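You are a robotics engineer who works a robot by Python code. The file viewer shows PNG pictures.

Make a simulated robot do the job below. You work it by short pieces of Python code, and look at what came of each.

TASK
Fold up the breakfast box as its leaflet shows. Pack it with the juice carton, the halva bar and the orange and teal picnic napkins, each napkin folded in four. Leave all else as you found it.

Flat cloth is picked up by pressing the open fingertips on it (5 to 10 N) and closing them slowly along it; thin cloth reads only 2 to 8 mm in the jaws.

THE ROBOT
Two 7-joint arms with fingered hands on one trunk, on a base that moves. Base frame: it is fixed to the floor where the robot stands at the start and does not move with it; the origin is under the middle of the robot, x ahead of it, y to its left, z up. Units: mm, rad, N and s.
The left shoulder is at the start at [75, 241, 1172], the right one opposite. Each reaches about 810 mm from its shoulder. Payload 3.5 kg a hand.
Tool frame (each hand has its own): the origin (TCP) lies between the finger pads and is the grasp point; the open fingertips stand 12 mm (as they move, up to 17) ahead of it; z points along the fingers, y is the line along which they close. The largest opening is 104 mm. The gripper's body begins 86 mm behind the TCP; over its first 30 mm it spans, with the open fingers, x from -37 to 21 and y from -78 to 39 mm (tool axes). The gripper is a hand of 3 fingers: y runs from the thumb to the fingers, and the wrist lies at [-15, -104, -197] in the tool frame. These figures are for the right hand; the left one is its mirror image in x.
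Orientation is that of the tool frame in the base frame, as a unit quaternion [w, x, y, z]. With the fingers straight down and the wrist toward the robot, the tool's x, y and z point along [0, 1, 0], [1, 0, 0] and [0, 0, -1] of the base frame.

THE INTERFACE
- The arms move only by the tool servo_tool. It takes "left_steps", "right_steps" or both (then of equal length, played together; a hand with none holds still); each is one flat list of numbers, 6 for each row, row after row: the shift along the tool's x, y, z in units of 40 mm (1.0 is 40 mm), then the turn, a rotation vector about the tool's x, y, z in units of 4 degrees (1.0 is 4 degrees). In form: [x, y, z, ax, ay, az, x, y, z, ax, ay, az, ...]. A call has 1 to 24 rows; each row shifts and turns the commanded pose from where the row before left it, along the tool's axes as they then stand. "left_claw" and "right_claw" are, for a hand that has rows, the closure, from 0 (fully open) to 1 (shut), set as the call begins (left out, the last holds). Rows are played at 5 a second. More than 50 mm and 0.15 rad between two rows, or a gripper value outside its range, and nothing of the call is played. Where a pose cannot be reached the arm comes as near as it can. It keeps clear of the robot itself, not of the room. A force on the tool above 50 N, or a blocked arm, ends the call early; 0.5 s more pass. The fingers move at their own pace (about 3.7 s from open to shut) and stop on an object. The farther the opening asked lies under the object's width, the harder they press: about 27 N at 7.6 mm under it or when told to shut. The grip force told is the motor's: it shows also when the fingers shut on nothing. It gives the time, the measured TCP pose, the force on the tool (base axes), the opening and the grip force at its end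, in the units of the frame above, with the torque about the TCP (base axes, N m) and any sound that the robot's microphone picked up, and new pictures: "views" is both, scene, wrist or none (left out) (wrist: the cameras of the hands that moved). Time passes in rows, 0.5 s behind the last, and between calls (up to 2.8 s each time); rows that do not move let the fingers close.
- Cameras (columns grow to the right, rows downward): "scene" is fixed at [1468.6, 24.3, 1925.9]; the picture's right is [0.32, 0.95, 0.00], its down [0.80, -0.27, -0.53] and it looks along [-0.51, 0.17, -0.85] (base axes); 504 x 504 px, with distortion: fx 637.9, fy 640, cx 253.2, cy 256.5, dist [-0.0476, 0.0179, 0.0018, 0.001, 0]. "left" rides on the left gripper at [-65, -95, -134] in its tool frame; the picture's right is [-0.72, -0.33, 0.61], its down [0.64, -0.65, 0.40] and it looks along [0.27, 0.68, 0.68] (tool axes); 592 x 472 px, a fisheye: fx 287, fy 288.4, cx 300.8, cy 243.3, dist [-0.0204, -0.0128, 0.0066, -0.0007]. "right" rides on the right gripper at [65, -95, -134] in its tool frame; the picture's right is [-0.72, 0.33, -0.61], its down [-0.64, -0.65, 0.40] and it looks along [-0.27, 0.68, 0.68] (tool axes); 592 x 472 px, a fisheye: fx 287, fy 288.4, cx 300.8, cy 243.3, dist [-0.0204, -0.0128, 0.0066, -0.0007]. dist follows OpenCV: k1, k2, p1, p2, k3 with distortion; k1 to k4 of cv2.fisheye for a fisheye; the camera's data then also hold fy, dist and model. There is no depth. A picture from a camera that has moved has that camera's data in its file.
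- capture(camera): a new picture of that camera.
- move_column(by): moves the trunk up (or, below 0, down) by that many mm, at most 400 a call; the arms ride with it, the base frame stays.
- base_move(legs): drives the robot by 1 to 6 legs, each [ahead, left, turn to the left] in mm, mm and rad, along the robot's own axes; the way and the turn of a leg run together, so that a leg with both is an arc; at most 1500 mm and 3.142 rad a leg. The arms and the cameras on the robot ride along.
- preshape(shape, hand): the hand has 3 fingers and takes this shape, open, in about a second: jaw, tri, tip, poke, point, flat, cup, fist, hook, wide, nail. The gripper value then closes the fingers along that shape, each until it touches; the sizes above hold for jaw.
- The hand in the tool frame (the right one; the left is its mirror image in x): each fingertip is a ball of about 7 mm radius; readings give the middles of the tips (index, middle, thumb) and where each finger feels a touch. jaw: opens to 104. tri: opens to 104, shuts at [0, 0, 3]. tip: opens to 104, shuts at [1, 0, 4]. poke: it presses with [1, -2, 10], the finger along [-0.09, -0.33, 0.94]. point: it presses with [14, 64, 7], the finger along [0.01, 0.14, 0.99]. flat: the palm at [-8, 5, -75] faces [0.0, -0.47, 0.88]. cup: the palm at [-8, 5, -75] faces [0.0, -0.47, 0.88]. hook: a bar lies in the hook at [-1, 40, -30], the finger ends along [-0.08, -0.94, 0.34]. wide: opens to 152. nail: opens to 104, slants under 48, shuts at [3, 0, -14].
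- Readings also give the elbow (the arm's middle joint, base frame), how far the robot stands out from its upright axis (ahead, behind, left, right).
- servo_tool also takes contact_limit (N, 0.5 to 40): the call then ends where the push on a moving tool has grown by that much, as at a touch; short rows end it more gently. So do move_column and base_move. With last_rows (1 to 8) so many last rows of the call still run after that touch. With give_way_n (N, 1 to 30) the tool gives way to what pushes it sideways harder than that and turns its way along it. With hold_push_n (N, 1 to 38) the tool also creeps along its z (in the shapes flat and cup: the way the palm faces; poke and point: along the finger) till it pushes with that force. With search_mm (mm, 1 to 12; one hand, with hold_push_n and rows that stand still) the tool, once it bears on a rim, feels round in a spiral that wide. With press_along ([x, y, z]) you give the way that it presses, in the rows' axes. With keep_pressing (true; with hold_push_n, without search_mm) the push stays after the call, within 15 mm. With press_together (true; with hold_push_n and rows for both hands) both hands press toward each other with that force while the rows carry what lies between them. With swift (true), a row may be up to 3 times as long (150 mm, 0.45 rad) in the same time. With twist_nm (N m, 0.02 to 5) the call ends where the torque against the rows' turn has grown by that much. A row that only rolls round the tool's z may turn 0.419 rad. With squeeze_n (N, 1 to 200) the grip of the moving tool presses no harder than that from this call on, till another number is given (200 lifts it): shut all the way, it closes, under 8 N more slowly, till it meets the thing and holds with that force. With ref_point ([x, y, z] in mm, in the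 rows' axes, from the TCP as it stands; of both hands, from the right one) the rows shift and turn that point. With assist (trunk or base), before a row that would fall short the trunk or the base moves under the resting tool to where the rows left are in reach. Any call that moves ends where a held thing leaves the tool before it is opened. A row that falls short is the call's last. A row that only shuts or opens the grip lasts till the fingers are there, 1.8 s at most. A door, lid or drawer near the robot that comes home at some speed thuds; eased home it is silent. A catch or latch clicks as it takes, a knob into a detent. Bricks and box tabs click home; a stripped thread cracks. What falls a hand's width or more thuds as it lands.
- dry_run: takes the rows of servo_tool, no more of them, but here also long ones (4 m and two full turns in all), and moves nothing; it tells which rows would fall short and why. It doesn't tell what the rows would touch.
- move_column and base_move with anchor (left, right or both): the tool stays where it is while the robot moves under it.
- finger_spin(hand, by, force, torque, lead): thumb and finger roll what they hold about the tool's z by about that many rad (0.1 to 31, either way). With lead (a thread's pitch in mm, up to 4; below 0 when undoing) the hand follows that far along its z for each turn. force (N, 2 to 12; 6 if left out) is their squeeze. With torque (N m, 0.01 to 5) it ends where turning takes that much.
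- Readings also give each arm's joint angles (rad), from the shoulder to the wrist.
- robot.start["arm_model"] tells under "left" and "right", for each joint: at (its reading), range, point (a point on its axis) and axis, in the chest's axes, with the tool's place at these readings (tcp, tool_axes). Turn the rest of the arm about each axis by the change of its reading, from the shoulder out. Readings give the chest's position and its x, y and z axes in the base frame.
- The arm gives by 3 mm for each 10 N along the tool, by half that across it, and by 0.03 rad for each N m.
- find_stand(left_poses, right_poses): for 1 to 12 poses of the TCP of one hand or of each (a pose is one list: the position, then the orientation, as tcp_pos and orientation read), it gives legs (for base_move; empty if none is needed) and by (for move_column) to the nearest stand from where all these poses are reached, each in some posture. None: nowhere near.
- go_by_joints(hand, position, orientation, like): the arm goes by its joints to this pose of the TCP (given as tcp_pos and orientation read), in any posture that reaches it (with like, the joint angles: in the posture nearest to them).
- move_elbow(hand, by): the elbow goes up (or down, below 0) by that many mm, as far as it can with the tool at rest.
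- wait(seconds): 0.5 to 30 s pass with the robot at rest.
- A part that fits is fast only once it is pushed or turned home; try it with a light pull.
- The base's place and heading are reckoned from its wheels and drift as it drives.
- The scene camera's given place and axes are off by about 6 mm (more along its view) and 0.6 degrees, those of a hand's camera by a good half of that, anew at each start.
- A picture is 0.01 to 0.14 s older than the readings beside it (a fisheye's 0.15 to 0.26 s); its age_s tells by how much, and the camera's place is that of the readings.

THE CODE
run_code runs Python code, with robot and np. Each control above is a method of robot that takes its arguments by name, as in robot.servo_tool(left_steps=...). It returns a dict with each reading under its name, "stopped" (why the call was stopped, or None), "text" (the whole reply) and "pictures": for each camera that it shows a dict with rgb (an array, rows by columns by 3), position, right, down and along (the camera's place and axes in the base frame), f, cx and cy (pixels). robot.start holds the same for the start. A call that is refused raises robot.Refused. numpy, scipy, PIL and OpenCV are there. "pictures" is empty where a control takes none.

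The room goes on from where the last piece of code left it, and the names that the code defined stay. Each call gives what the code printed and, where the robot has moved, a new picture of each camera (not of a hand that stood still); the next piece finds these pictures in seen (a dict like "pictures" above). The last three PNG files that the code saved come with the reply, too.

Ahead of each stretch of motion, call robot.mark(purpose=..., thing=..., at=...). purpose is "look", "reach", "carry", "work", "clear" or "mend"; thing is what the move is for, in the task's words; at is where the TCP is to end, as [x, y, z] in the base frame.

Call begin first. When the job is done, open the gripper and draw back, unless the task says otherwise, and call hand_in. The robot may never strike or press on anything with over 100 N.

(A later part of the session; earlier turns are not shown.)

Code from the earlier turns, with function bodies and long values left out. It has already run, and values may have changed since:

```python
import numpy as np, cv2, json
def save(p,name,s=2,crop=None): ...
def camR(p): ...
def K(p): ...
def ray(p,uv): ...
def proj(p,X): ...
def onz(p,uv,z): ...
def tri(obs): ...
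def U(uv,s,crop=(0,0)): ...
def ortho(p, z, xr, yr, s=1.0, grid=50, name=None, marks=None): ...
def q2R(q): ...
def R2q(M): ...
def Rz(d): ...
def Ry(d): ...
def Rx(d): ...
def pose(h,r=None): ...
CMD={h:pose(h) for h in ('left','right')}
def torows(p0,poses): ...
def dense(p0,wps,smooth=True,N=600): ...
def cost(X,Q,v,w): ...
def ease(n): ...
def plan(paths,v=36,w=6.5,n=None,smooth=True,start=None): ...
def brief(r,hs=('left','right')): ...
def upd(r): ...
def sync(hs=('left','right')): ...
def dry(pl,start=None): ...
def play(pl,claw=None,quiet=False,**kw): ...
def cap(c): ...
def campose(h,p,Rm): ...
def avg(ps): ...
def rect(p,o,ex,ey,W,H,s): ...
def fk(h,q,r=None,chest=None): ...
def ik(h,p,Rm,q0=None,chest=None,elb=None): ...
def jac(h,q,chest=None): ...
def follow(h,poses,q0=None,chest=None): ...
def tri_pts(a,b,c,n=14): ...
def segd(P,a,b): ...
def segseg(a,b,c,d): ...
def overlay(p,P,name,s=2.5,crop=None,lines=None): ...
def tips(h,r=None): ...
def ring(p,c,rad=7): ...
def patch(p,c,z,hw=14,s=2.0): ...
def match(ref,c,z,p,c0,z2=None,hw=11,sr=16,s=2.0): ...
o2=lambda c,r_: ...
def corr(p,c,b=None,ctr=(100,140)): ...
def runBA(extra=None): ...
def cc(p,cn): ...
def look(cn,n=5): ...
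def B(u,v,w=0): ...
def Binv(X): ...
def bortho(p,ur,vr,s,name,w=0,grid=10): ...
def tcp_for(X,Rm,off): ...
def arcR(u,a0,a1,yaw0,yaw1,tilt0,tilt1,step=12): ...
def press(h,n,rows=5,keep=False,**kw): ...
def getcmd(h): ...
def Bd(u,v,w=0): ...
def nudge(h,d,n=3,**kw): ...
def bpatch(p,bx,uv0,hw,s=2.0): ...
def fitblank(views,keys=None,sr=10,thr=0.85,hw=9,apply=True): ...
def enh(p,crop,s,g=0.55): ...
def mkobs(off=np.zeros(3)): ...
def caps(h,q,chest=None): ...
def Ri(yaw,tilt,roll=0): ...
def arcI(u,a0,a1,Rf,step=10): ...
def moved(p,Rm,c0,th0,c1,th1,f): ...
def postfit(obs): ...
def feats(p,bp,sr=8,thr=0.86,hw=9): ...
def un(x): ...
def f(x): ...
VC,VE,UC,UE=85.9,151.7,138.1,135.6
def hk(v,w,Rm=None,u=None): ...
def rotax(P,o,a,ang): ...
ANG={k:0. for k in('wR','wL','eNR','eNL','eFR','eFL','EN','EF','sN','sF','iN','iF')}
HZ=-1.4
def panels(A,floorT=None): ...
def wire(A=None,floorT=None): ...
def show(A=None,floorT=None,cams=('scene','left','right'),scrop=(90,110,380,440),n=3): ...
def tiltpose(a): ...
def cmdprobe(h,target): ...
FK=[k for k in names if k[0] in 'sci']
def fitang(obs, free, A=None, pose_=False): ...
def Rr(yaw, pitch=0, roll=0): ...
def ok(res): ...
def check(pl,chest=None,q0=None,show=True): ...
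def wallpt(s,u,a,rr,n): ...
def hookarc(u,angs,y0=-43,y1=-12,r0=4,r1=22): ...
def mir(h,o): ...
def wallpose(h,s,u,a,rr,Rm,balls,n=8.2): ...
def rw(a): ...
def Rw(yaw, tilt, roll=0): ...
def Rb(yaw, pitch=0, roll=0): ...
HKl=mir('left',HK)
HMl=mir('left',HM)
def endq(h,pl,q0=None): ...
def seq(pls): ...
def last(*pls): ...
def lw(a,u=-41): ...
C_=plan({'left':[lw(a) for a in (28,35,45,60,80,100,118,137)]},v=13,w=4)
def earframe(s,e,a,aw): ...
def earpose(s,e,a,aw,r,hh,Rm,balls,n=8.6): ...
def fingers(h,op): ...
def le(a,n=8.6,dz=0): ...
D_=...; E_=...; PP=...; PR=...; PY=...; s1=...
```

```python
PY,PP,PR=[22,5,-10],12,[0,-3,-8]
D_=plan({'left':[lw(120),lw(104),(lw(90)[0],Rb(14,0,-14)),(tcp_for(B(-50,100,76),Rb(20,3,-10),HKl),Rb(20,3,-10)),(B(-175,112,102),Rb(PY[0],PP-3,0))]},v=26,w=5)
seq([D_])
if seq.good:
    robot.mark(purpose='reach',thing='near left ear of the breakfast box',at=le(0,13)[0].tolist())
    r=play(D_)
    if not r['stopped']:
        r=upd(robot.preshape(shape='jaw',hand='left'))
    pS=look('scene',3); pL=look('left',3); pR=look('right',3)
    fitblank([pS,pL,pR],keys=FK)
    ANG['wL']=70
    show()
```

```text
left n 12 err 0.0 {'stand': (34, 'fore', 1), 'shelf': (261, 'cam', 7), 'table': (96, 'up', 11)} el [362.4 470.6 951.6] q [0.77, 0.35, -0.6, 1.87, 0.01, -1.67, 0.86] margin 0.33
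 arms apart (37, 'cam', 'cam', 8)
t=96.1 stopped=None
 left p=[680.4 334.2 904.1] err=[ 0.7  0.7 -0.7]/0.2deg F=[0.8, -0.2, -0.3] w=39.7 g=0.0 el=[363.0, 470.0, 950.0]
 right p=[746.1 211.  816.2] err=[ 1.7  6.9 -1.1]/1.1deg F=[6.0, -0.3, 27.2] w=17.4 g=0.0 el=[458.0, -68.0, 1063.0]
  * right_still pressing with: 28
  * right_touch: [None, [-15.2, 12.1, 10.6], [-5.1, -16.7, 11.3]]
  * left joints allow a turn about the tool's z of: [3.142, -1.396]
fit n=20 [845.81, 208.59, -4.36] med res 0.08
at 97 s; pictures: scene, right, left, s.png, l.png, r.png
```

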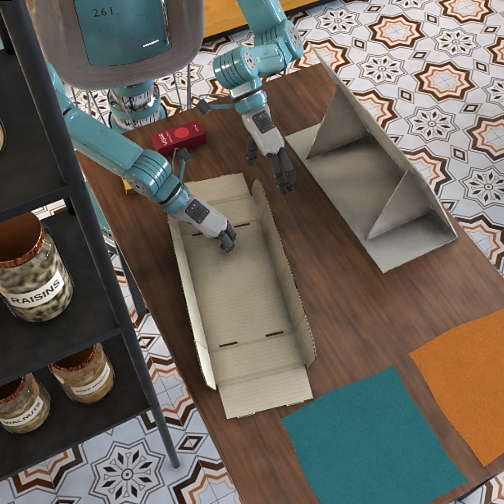

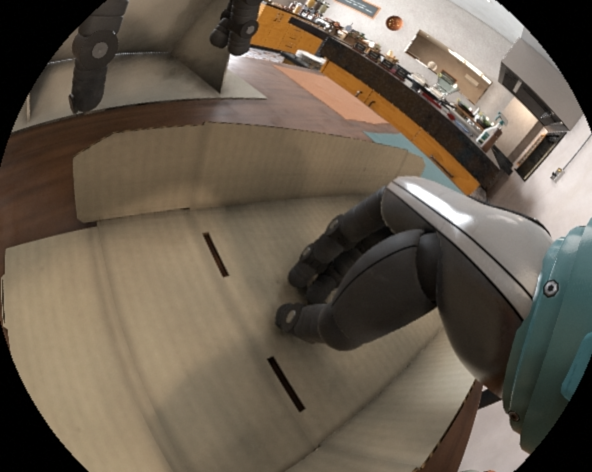

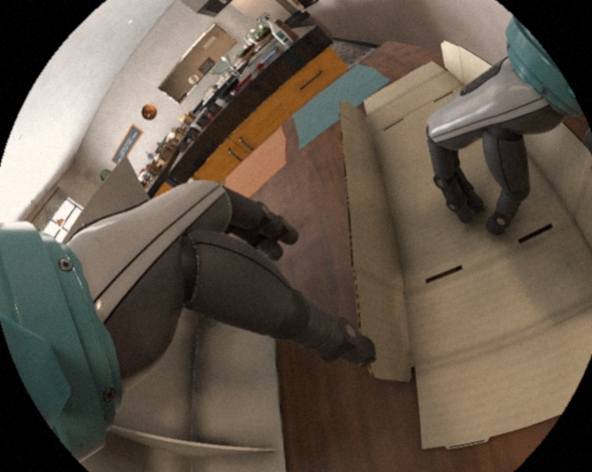

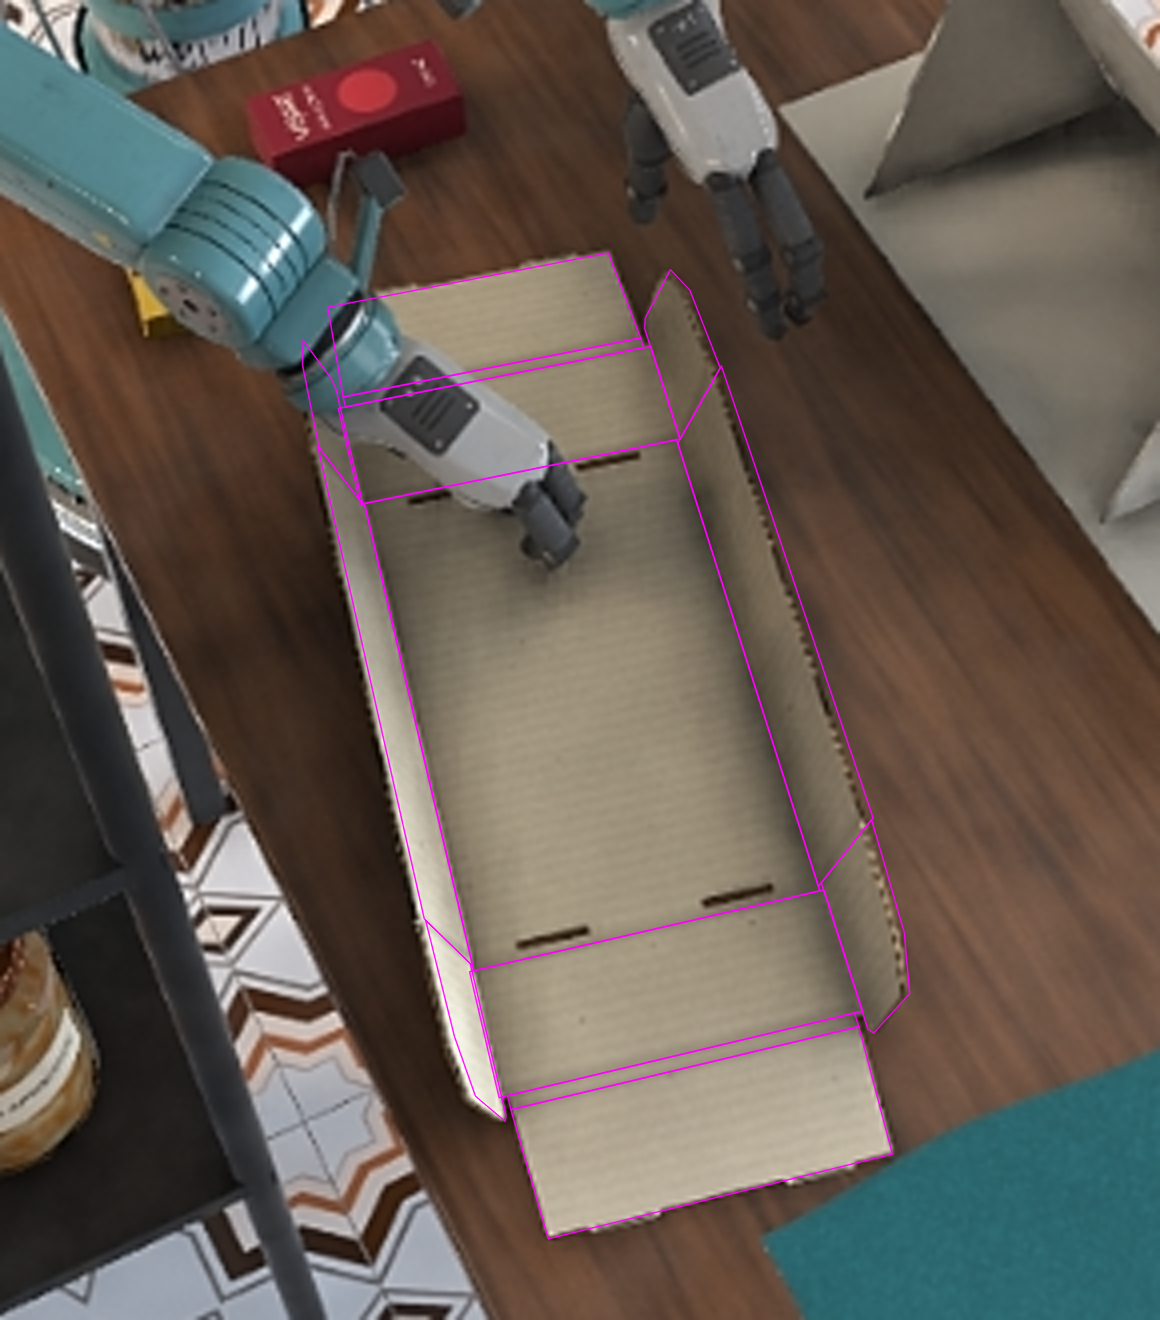

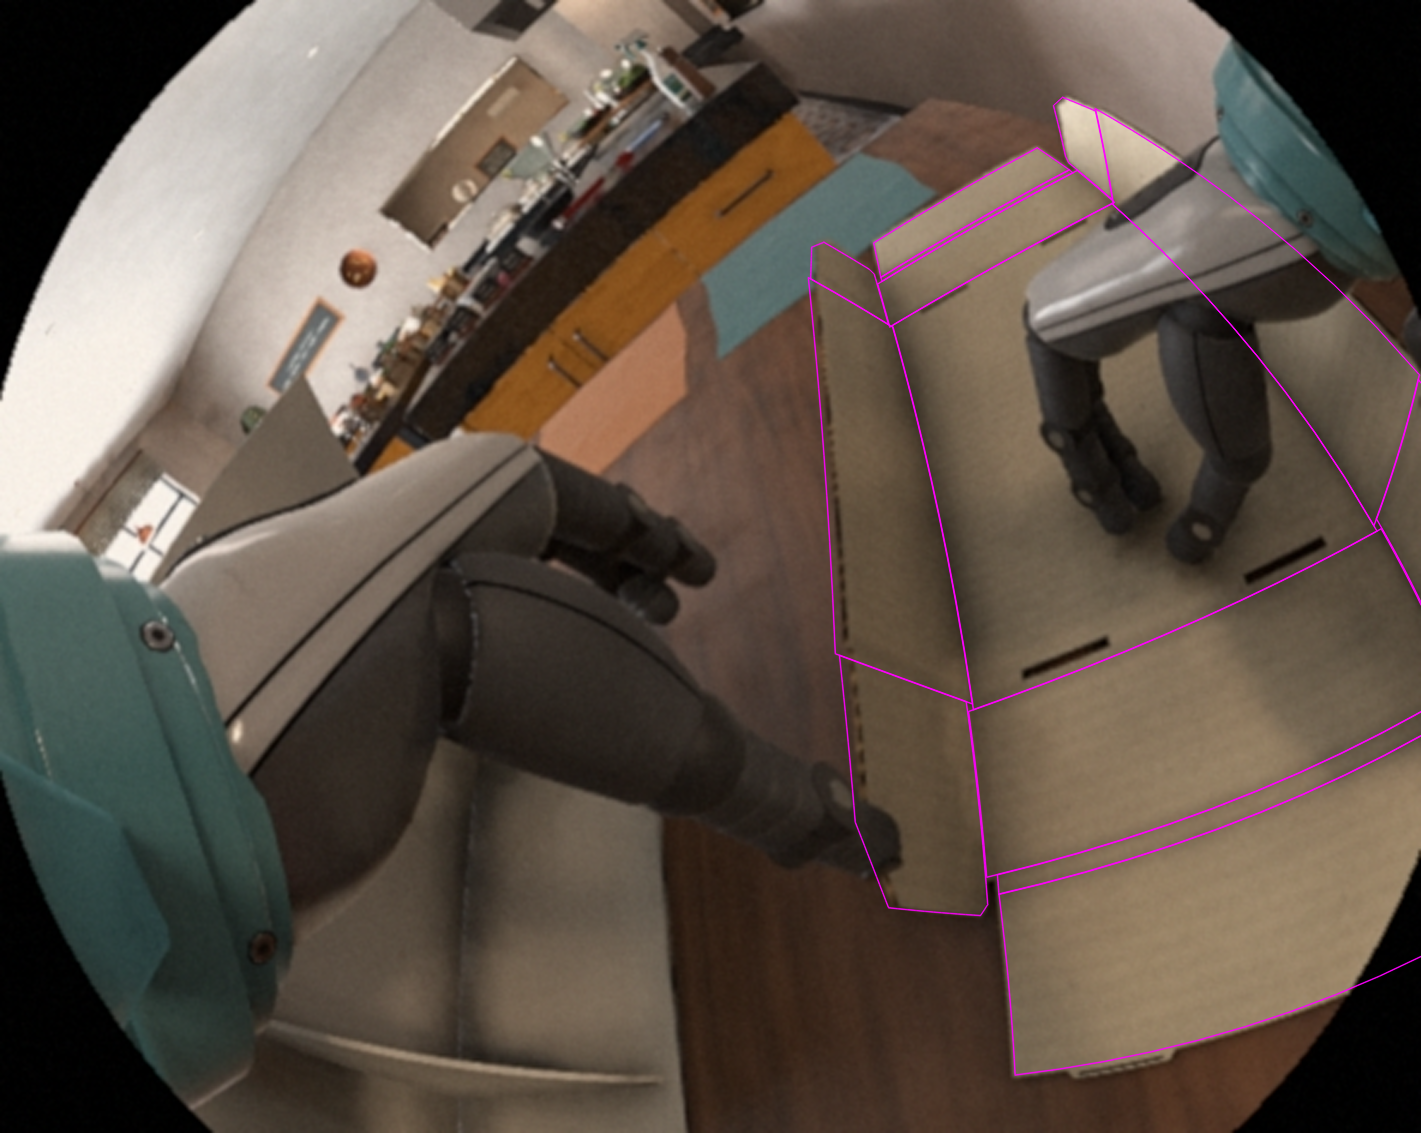

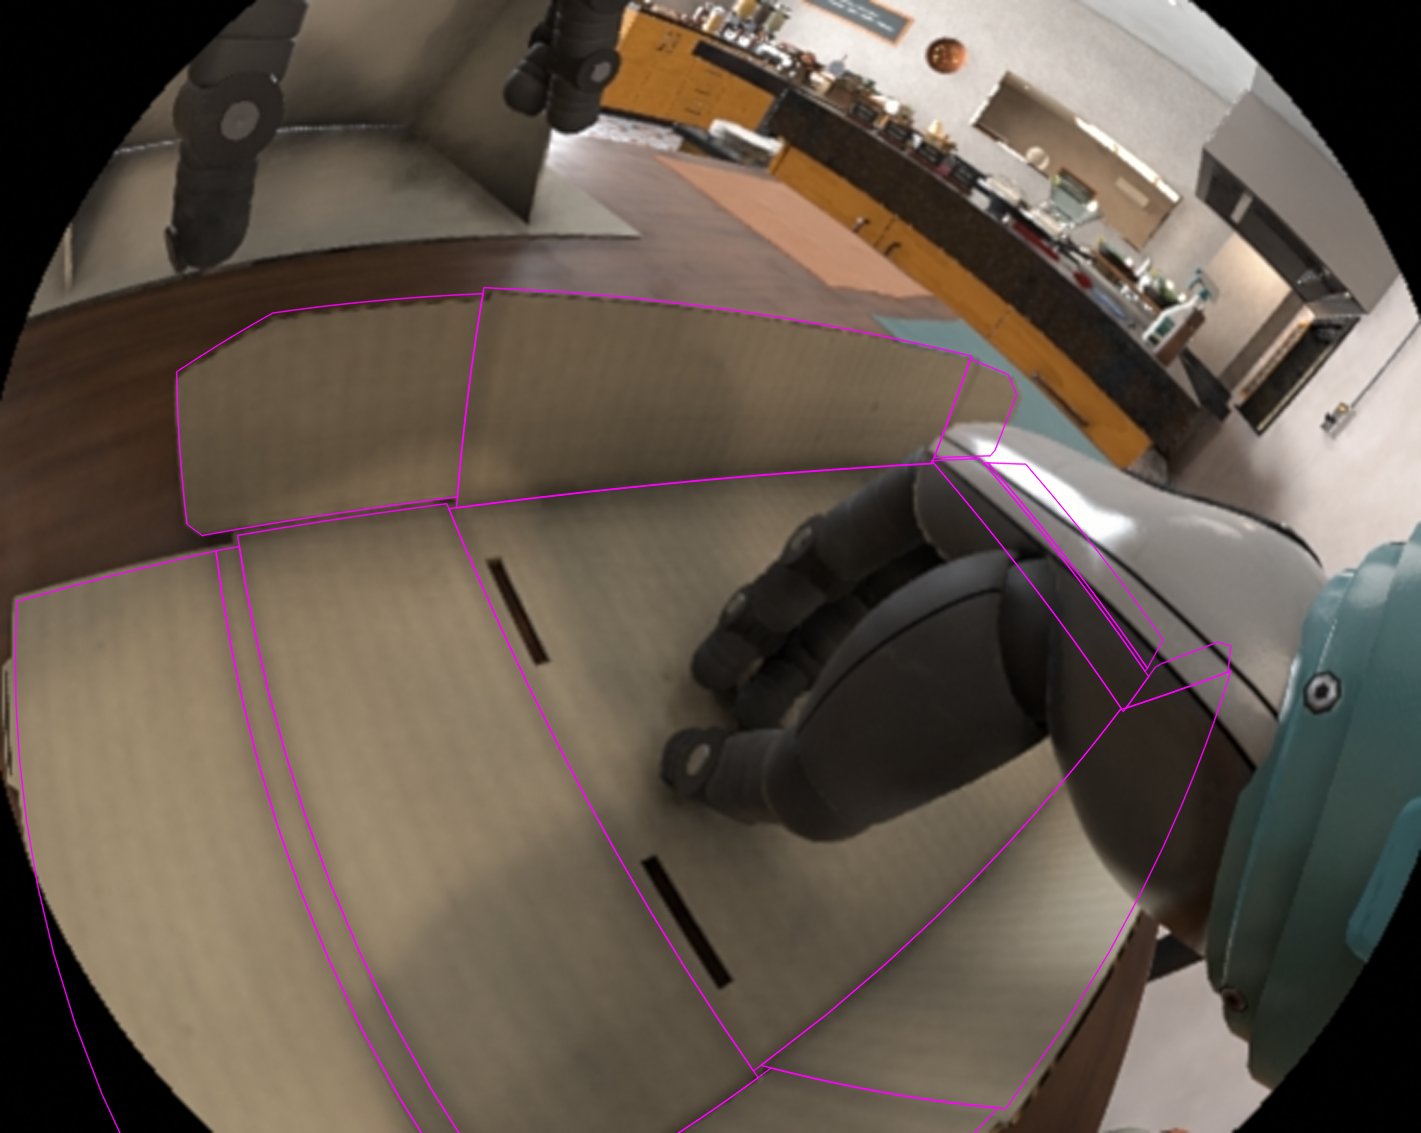

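```python
ANG['wL']=73.0
def le(a,n=8.6,dz=0):
    Rm=Rb(np.interp(a,[0,60,138],PY),PP,np.interp(a,[0,60,138],PR))
    aw=np.interp(a,[0,25,60,90,138],[73,83,81,73,67])
    return (earpose(1,-1,a,aw,np.interp(a,[0,90,138],[56,56,60]),44,Rm,fingers('left',50),n)+[0,0,dz],Rm)
E_=plan({'left':[le(0,19,34),le(0,13)]+[le(a) for a in (10,25,45,65,85,105,120,132)]},v=15,w=4)
seq([E_]); print(len(E_['left']))
if seq.good:
    robot.mark(purpose='work',thing='near left ear of the breakfast box',at=le(132)[0].tolist())
    r=play(E_,claw={'left':0.52})
    print(r['left_fingertips'],[Binv(t) for t in tips('left')])
    A=dict(ANG); A['eNL']=130; A['wL']=68
    show(A,cams=('scene','right'),n=2,scrop=(150,110,330,300))
```

```text
left n 18 err 0.0 {'stand': (42, 'fore', 17), 'shelf': (281, 'cam', 0), 'table': (62, 'up', 7)} el [354.2 501.7 959.6] q [0.77, 0.46, -0.66, 1.69, 0.46, -1.08, 0.53] margin 0.33
 arms apart (38, 'fing', 'hand', 17)
18
t=101.2 stopped=None
 left p=[708.1 278.3 861.5] err=[-0.   0.2  0.7]/0.1deg F=[-1.1, -0.5, 0.4] w=50.5 g=0.0 el=[356.0, 503.0, 960.0]
 right p=[744.6 211.4 816.2] err=[ 0.2  7.3 -1.1]/0.9deg F=[1.5, -0.7, 28.7] w=16.1 g=0.0 el=[458.0, -67.0, 1063.0]
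  * left_touch: [None, [16.4, 44.2, 0.0], None]
  * right_still pressing with: 28
  * right_touch: [None, [-14.9, 11.8, 11.2], [-6.4, -16.5, 11.7]]
  * left joints allow a turn about the tool's z of: [1.92, -2.443]
[[-5.9, 32.3, 4.3], [10.6, 33.2, 4.2], [0.4, -33.3, 3.3]] [array([-111.4,   48.6,   62. ]), array([-108. ,   64.7,   60.1]), array([-174.3,   63. ,   48.5])]
at 101 s; pictures: scene, left, s.png, r.png
```

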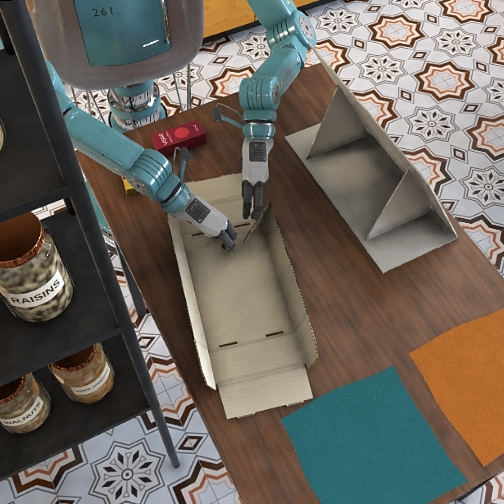

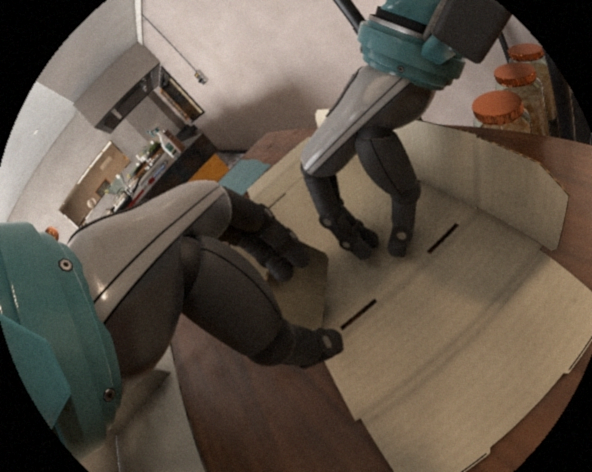

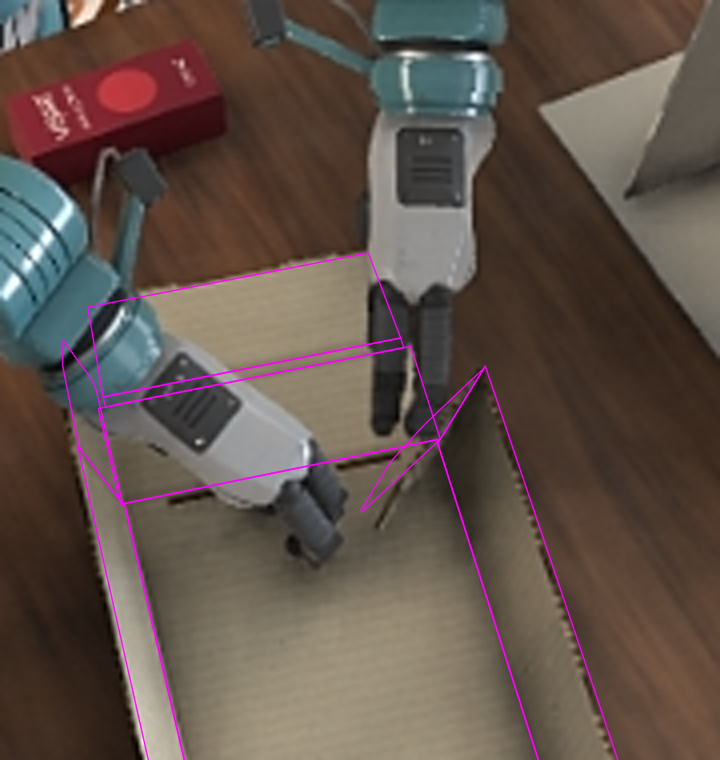

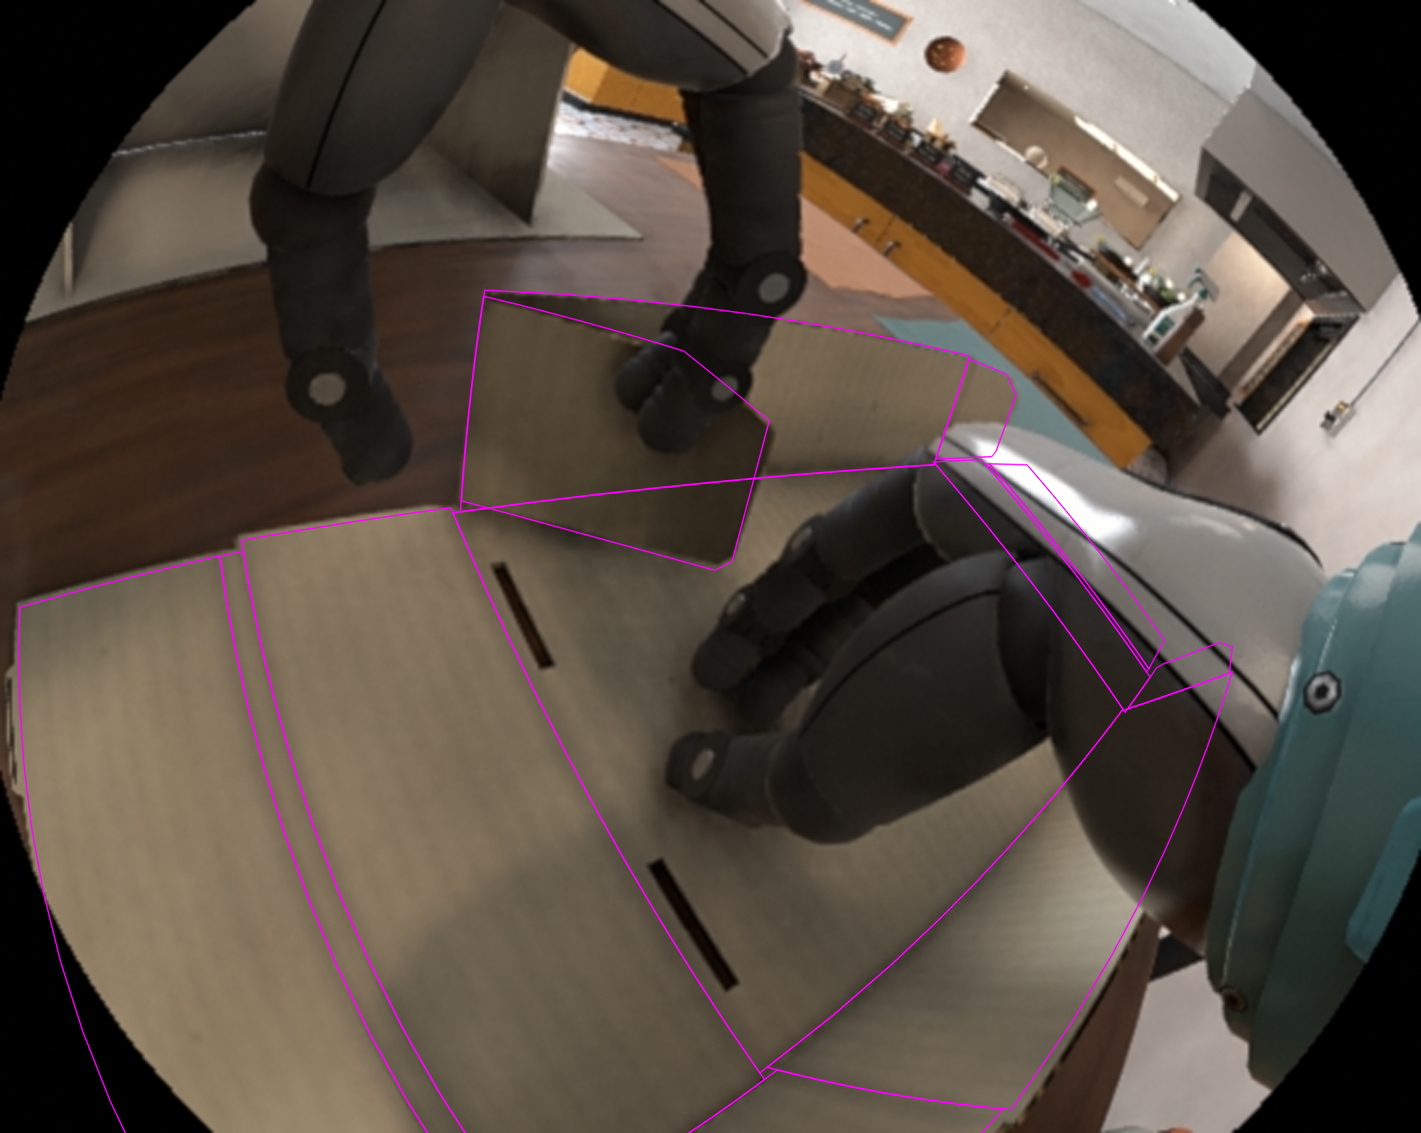

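```python
getcmd('right')
Rm=Rb(-8,8,-6)
F_=plan({'left':[le(112),le(92),le(78,8.6,12),(B(-178,52,108),Rm)]},v=24,w=5)
s1=last(F_)
LH=Rb(-25,0,-8); pLH=B(-62,26,12)
TH40=np.array([0,-28,3.])
def re_(a,n=8.6,dz=0,e=-1):
    Rm=Rb(np.interp(a,[0,60,132],[45,25,2]),6,np.interp(a,[0,132],[6,18]))
    aw=np.interp(a,[0,25,60,90,138],[73,83,81,73,69])
    return (earpose(-1,-1,a,aw,np.interp(a,[0,90,138],[55,55,57]),43,Rm,[TH40,TH40+[0,-9,-14]],n)+[0,0,dz],Rm)
pl_r=plan({'right':[(B(-104,-26,60),Rb(40,5,12)),(B(-130,-60,96),Rb(44,6,8)),re_(0,19,50),re_(0,14)]},start=s1,n=13)['right']
pl_l=plan({'left':[(B(-110,40,108),Rb(-18,3,-8)),(B(-68,28,70),LH),(pLH,LH)]},start=s1,n=12)['left']
G_={'left':[s1['left']]+pl_l,'right':pl_r}
s2=last(F_,G_)
H_=plan({'right':[re_(a) for a in (10,25,45,65,85,105,120,132)]},start=s2,v=15,w=4)
H2=dict(H_); H2['left']=[s2['left']]*len(H_['right'])
F2=dict(F_); 
seq([F_,G_,H2]); print(len(F_['left']),len(H_['right']))
for p,Rm in G_['right'][::2]+H_['right'][::2]: print([Binv(p+Rm@np.array(b)).round(0).tolist() for b in ([6,27,4],[-11,27,4],TH40)])
```

```text
left n 7 err 0.0 {'stand': (37, 'fore', 6), 'shelf': (290, 'cam', 2), 'table': (83, 'up', 2)} el [362.9 502.9 968.6] q [0.81, 0.46, -0.62, 1.88, 0.48, -1.37, 0.58] margin 0.57
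 arms apart (37, 'fing', 'hand', 0)
left n 13 err 0.0 {'stand': (14, 'fore', 5), 'shelf': (243, 'fing', 8), 'table': (113, 'up', 0)} el [ 445.6  393.5 1038.4] q [1.19, 0.09, -0.67, 0.64, 0.9, -0.95, -0.27] margin 0.49
right n 13 err 0.0 {'stand': (262, 'fing', 0), 'shelf': (46, 'fore', 5), 'table': (104, 'wr', 0)} el [ 443.9 -205.7 1084. ] q [1.4, 0.46, -1.6, 1.51, 1.01, -0.67, 0.57] margin 0.40
 arms apart (29, 'fing', 'fing', 4)
left n 14 err 0.0 {'stand': (53, 'up', 13), 'shelf': (247, 'fing', 0), 'table': (121, 'wr', 13)} el [ 445.6  393.5 1038.4] q [1.19, 0.09, -0.67, 0.64, 0.9, -0.95, -0.27] margin 0.49
right n 14 err 0.0 {'stand': (285, 'cam', 9), 'shelf': (67, 'fore', 0), 'table': (147, 'wr', 0)} el [ 457.  -120.3 1064.4] q [1.34, 0.17, -1.4, 1.15, 0.58, -0.92, 1.35] margin 0.57
 arms apart (30, 'cam', 'cam', 12)
7 14
[[-88.0, 13.0, 4.0], [-78.0, -0.0, -1.0], [-128.0, -24.0, -2.0]]
[[-87.0, 5.0, 39.0], [-77.0, -8.0, 35.0], [-127.0, -34.0, 34.0]]
[[-92.0, -12.0, 75.0], [-81.0, -25.0, 72.0], [-129.0, -53.0, 70.0]]
[[-115.0, -37.0, 96.0], [-103.0, -49.0, 93.0], [-151.0, -79.0, 90.0]]
[[-145.0, -65.0, 93.0], [-133.0, -77.0, 91.0], [-180.0, -107.0, 88.0]]
[[-156.0, -73.0, 63.0], [-144.0, -85.0, 61.0], [-191.0, -115.0, 58.0]]
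[[-156.0, -69.0, 41.0], [-144.0, -81.0, 39.0], [-191.0, -112.0, 36.0]]
[[-155.0, -64.0, 43.0], [-144.0, -76.0, 41.0], [-191.0, -106.0, 38.0]]
[[-150.0, -43.0, 48.0], [-140.0, -56.0, 46.0], [-190.0, -81.0, 43.0]]
[[-138.0, -29.0, 51.0], [-129.0, -43.0, 48.0], [-182.0, -61.0, 45.0]]
[[-119.0, -22.0, 55.0], [-113.0, -37.0, 51.0], [-168.0, -48.0, 49.0]]
[[-97.0, -25.0, 61.0], [-92.0, -41.0, 57.0], [-148.0, -45.0, 55.0]]
[[-73.0, -33.0, 63.0], [-70.0, -49.0, 59.0], [-126.0, -47.0, 57.0]]
[[-53.0, -47.0, 63.0], [-52.0, -63.0, 57.0], [-108.0, -54.0, 56.0]]
at 101 s; pictures: scene
```

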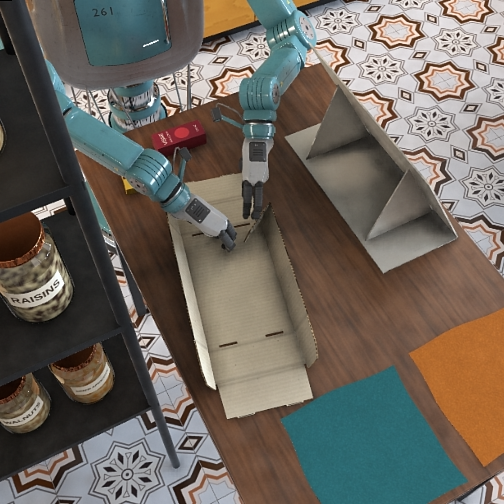

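```python
Rm=Rb(-5,8,-4)
F_=plan({'left':[le(112),le(92),le(78,8.6,12),(B(-178,48,108),Rm)]},v=24,w=5)
s1=last(F_)
pl_r=plan({'right':[(B(-104,-26,60),Rb(40,5,12)),(B(-130,-64,96),Rb(44,6,8)),re_(0,26,48),re_(0,15)]},start=s1,n=14)['right']
pl_l=plan({'left':[(B(-115,36,108),Rb(-10,4,-3)),(B(-70,27,68),Rb(-20,1,-6)),(pLH,LH)]},start=s1,n=12)['left']
G_={'left':[s1['left']]+pl_l+[pl_l[-1]],'right':pl_r}
seq([F_,G_])
if seq.good:
    robot.mark(purpose='clear',thing='near left ear of the breakfast box',at=F_['left'][-1][0].tolist())
    r=play(F_)
    if not r['stopped']:
        pS=look('scene',3); pL=look('left',3); pR=look('right',3)
        fitblank([pS,pL,pR],keys=FK)
        ANG['eNL']=73
        show(cams=('scene','right','left'),n=2,scrop=(150,110,330,300))
```

```text
left n 7 err 0.0 {'stand': (48, 'fore', 6), 'shelf': (288, 'cam', 3), 'table': (84, 'up', 2)} el [366.6 492.6 966.2] q [0.82, 0.43, -0.64, 1.89, 0.39, -1.43, 0.63] margin 0.58
 arms apart (37, 'fing', 'hand', 0)
left n 14 err 0.0 {'stand': (32, 'fore', 5), 'shelf': (245, 'fing', 9), 'table': (110, 'up', 0)} el [ 445.3  392.5 1037.7] q [1.18, 0.09, -0.65, 0.64, 0.89, -0.95, -0.27] margin 0.49
right n 14 err 0.0 {'stand': (262, 'fing', 0), 'shelf': (44, 'fore', 6), 'table': (103, 'wr', 0)} el [ 443.4 -206.4 1083.3] q [1.4, 0.46, -1.59, 1.51, 1.01, -0.67, 0.57] margin 0.40
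 arms apart (26, 'fing', 'hand', 4)
t=104.0 stopped=None
 left p=[673.2 270.4 908.9] err=[ 1.2  0.4 -1.9]/0.3deg F=[-0.3, 0.2, 0.4] w=49.9 g=0.0 el=[366.0, 491.0, 963.0]
 right p=[744.5 211.6 816.3] err=[ 4.5  2.4 17.9]/1.0deg F=[1.1, -0.7, 29.5] w=15.8 g=0.1 el=[458.0, -68.0, 1063.0]
  * right_still pressing with: 28
  * right_touch: [None, [-15.1, 11.3, 10.7], [-6.5, -15.8, 10.7]]
  * left joints allow a turn about the tool's z of: [2.618, -1.571]
fit n=17 [845.81, 208.59, -4.4] med res 0.13
at 104 s; pictures: scene, left, s.png, r.png, l.png
```

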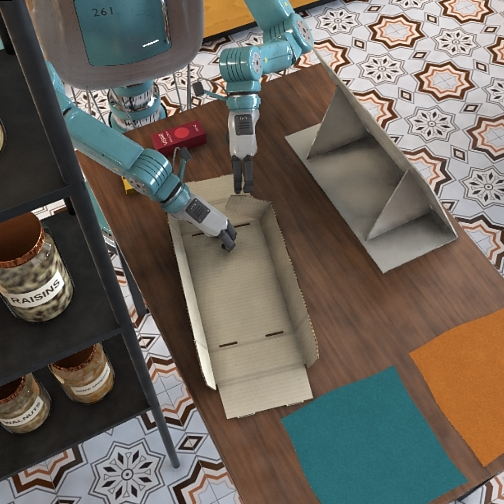

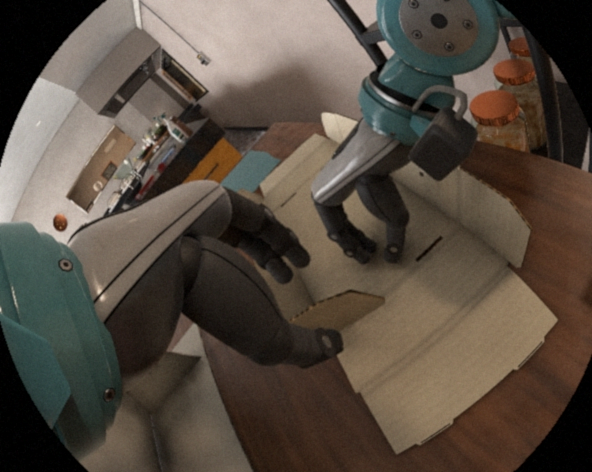

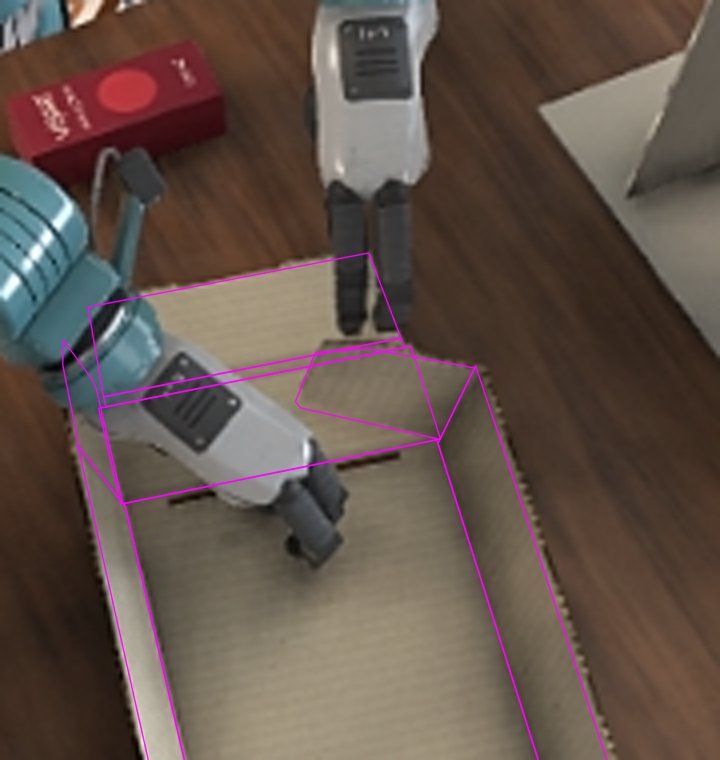

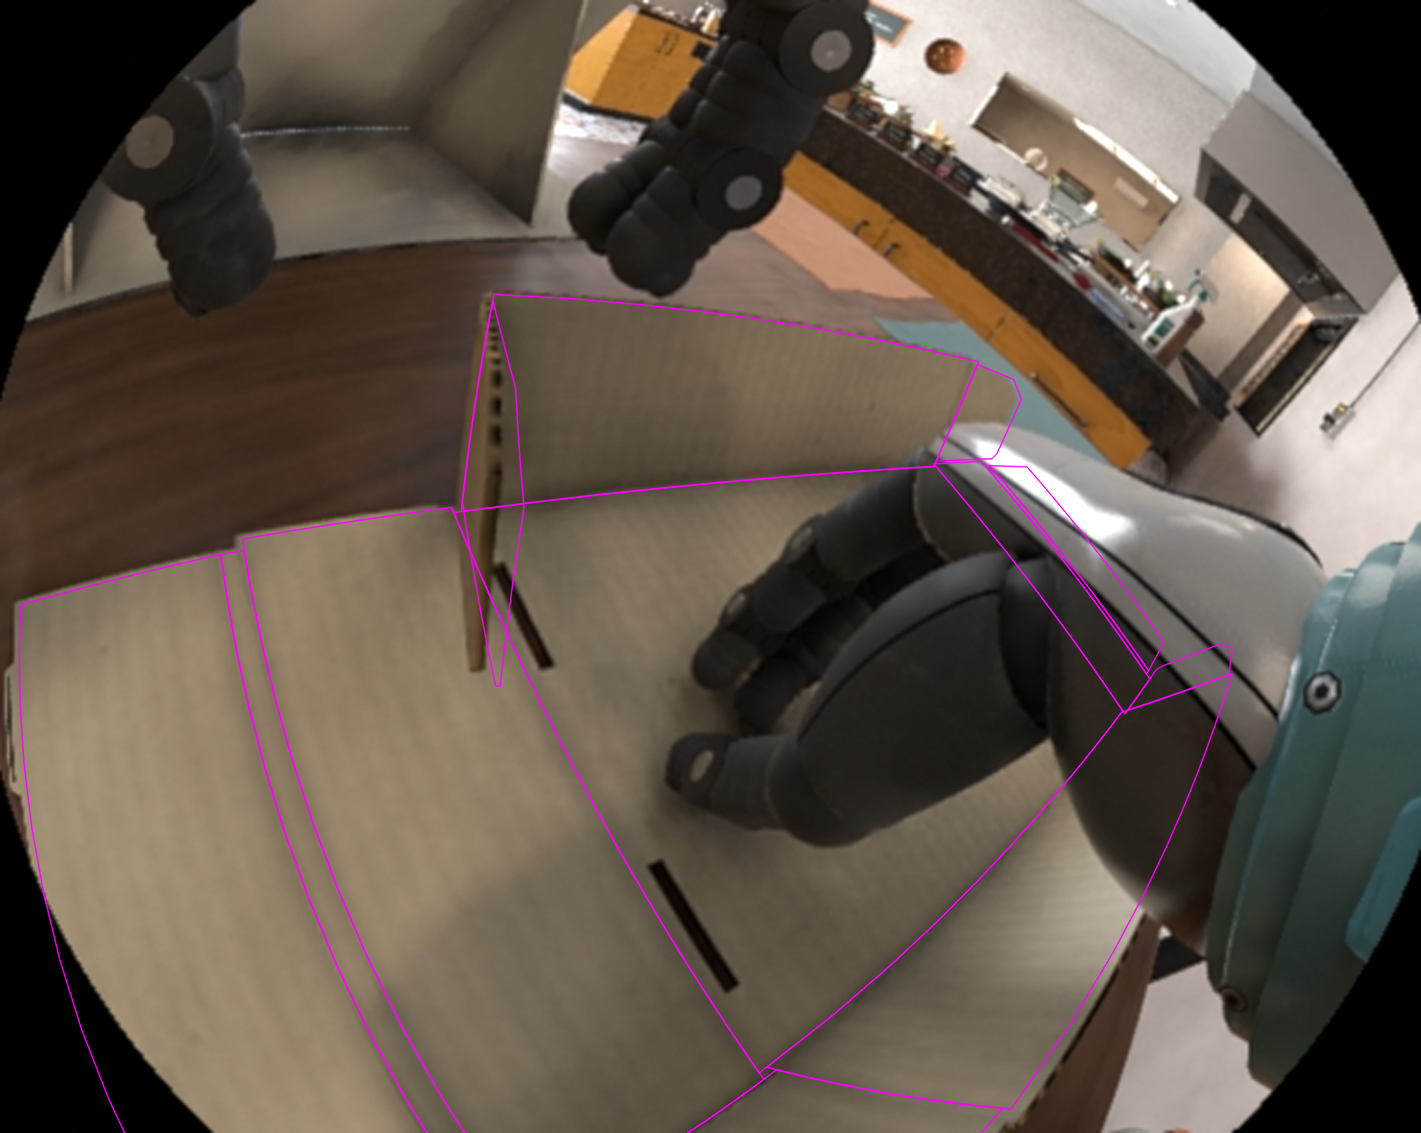

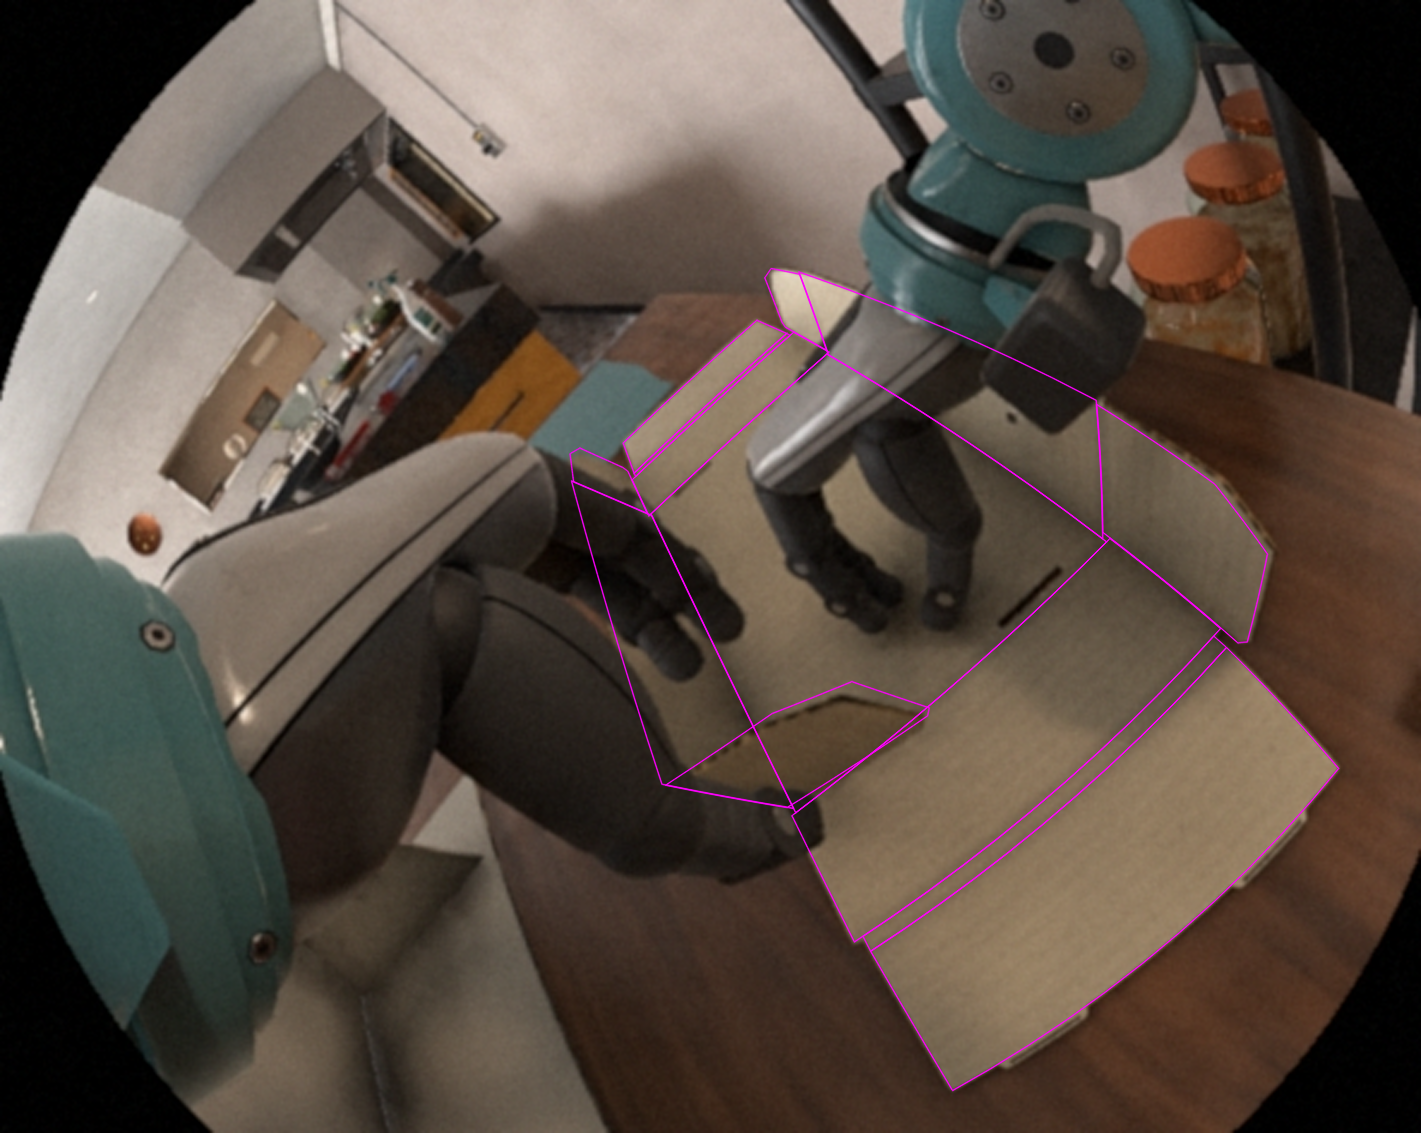

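```python
ANG['eNL']=70
pl_r=plan({'right':[(B(-104,-26,60),Rb(40,5,12)),(B(-130,-64,96),Rb(44,6,8)),re_(0,26,48),re_(0,15)]},n=14)['right']
pl_l=plan({'left':[(B(-115,36,108),Rb(-10,4,-3)),(B(-70,27,68),Rb(-20,1,-6)),(pLH,LH)]},n=12)['left']
G_={'left':[CMD['left']]+pl_l+[pl_l[-1]],'right':pl_r}
seq([G_])
if seq.good:
    robot.mark(purpose='reach',thing='near right ear and floor of the breakfast box',at=re_(0,15)[0].tolist())
    r=play(G_,claw={'right':0.615})
    if not r['stopped']:
        robot.mark(purpose='work',thing='floor of the breakfast box',at=pLH.tolist())
        r=press('left',14,rows=3,keep=True)
        pS=look('scene',3); pL=look('left',3); pR=look('right',3)
        fitblank([pS,pL,pR],keys=FK)
        print([Binv(t) for t in tips('right')])
        show(cams=('left',),n=2)
```

```text
left n 14 err 0.0 {'stand': (34, 'fore', 6), 'shelf': (245, 'fing', 9), 'table': (108, 'up', 0)} el [ 445.1  391.8 1037.4] q [1.18, 0.08, -0.64, 0.64, 0.88, -0.95, -0.27] margin 0.49
right n 14 err 0.0 {'stand': (262, 'fing', 0), 'shelf': (45, 'fore', 6), 'table': (103, 'wr', 0)} el [ 443.3 -206.3 1083.4] q [1.4, 0.46, -1.59, 1.51, 1.0, -0.67, 0.57] margin 0.40
 arms apart (26, 'fing', 'hand', 4)
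t=107.3 stopped=None
 left p=[790.8 239.4 815. ] err=[4.8 0.2 0.2]/0.6deg F=[-0.3, 2.0, 6.4] w=49.9 g=0.0 el=[448.0, 391.0, 1036.0]
 right p=[669.1 127.9 844. ] err=[ 0.7 -0.3 -0. ]/0.2deg F=[-0.4, -0.2, 0.3] w=41.9 g=0.0 el=[446.0, -207.0, 1083.0]
  * left_touch: [None, [15.1, 29.5, 11.4], None]
  * left joints allow a turn about the tool's z of: [0.175, -1.047]
  * right joints allow a turn about the tool's z of: [2.269, -0.175]
t=108.2 stopped=None
 left p=[791.1 239.1 815.1] err=[ 5.1 -0.1  0.3]/1.1deg F=[-2.2, 2.2, 12.8] w=49.6 g=0.1 el=[447.0, 391.0, 1035.0]
 right p=[668.2 127.9 844.5] err=[-0.2 -0.3  0.5]/0.2deg F=[-0.2, -0.1, 0.4] w=41.9 g=0.0 el=[446.0, -207.0, 1083.0]
  * left_mean force: [-1.36, 2.22, 11.02]
  * left_still pressing with: 14
  * left_touch: [None, [14.7, 28.6, 11.3], [5.2, -34.6, 11.8]]
  * right_mean force: [-0.17, -0.11, 0.43]
  * left joints allow a turn about the tool's z of: [0.0, -1.047]
fit n=19 [843.12, 207.44, -4.42] med res 0.31
[array([-153.7,  -69. ,   41.4]), array([-141.2,  -81.2,   39.1]), array([-188.3, -111.8,   35.9])]
at 108 s; pictures: scene, right, left, l.png
```

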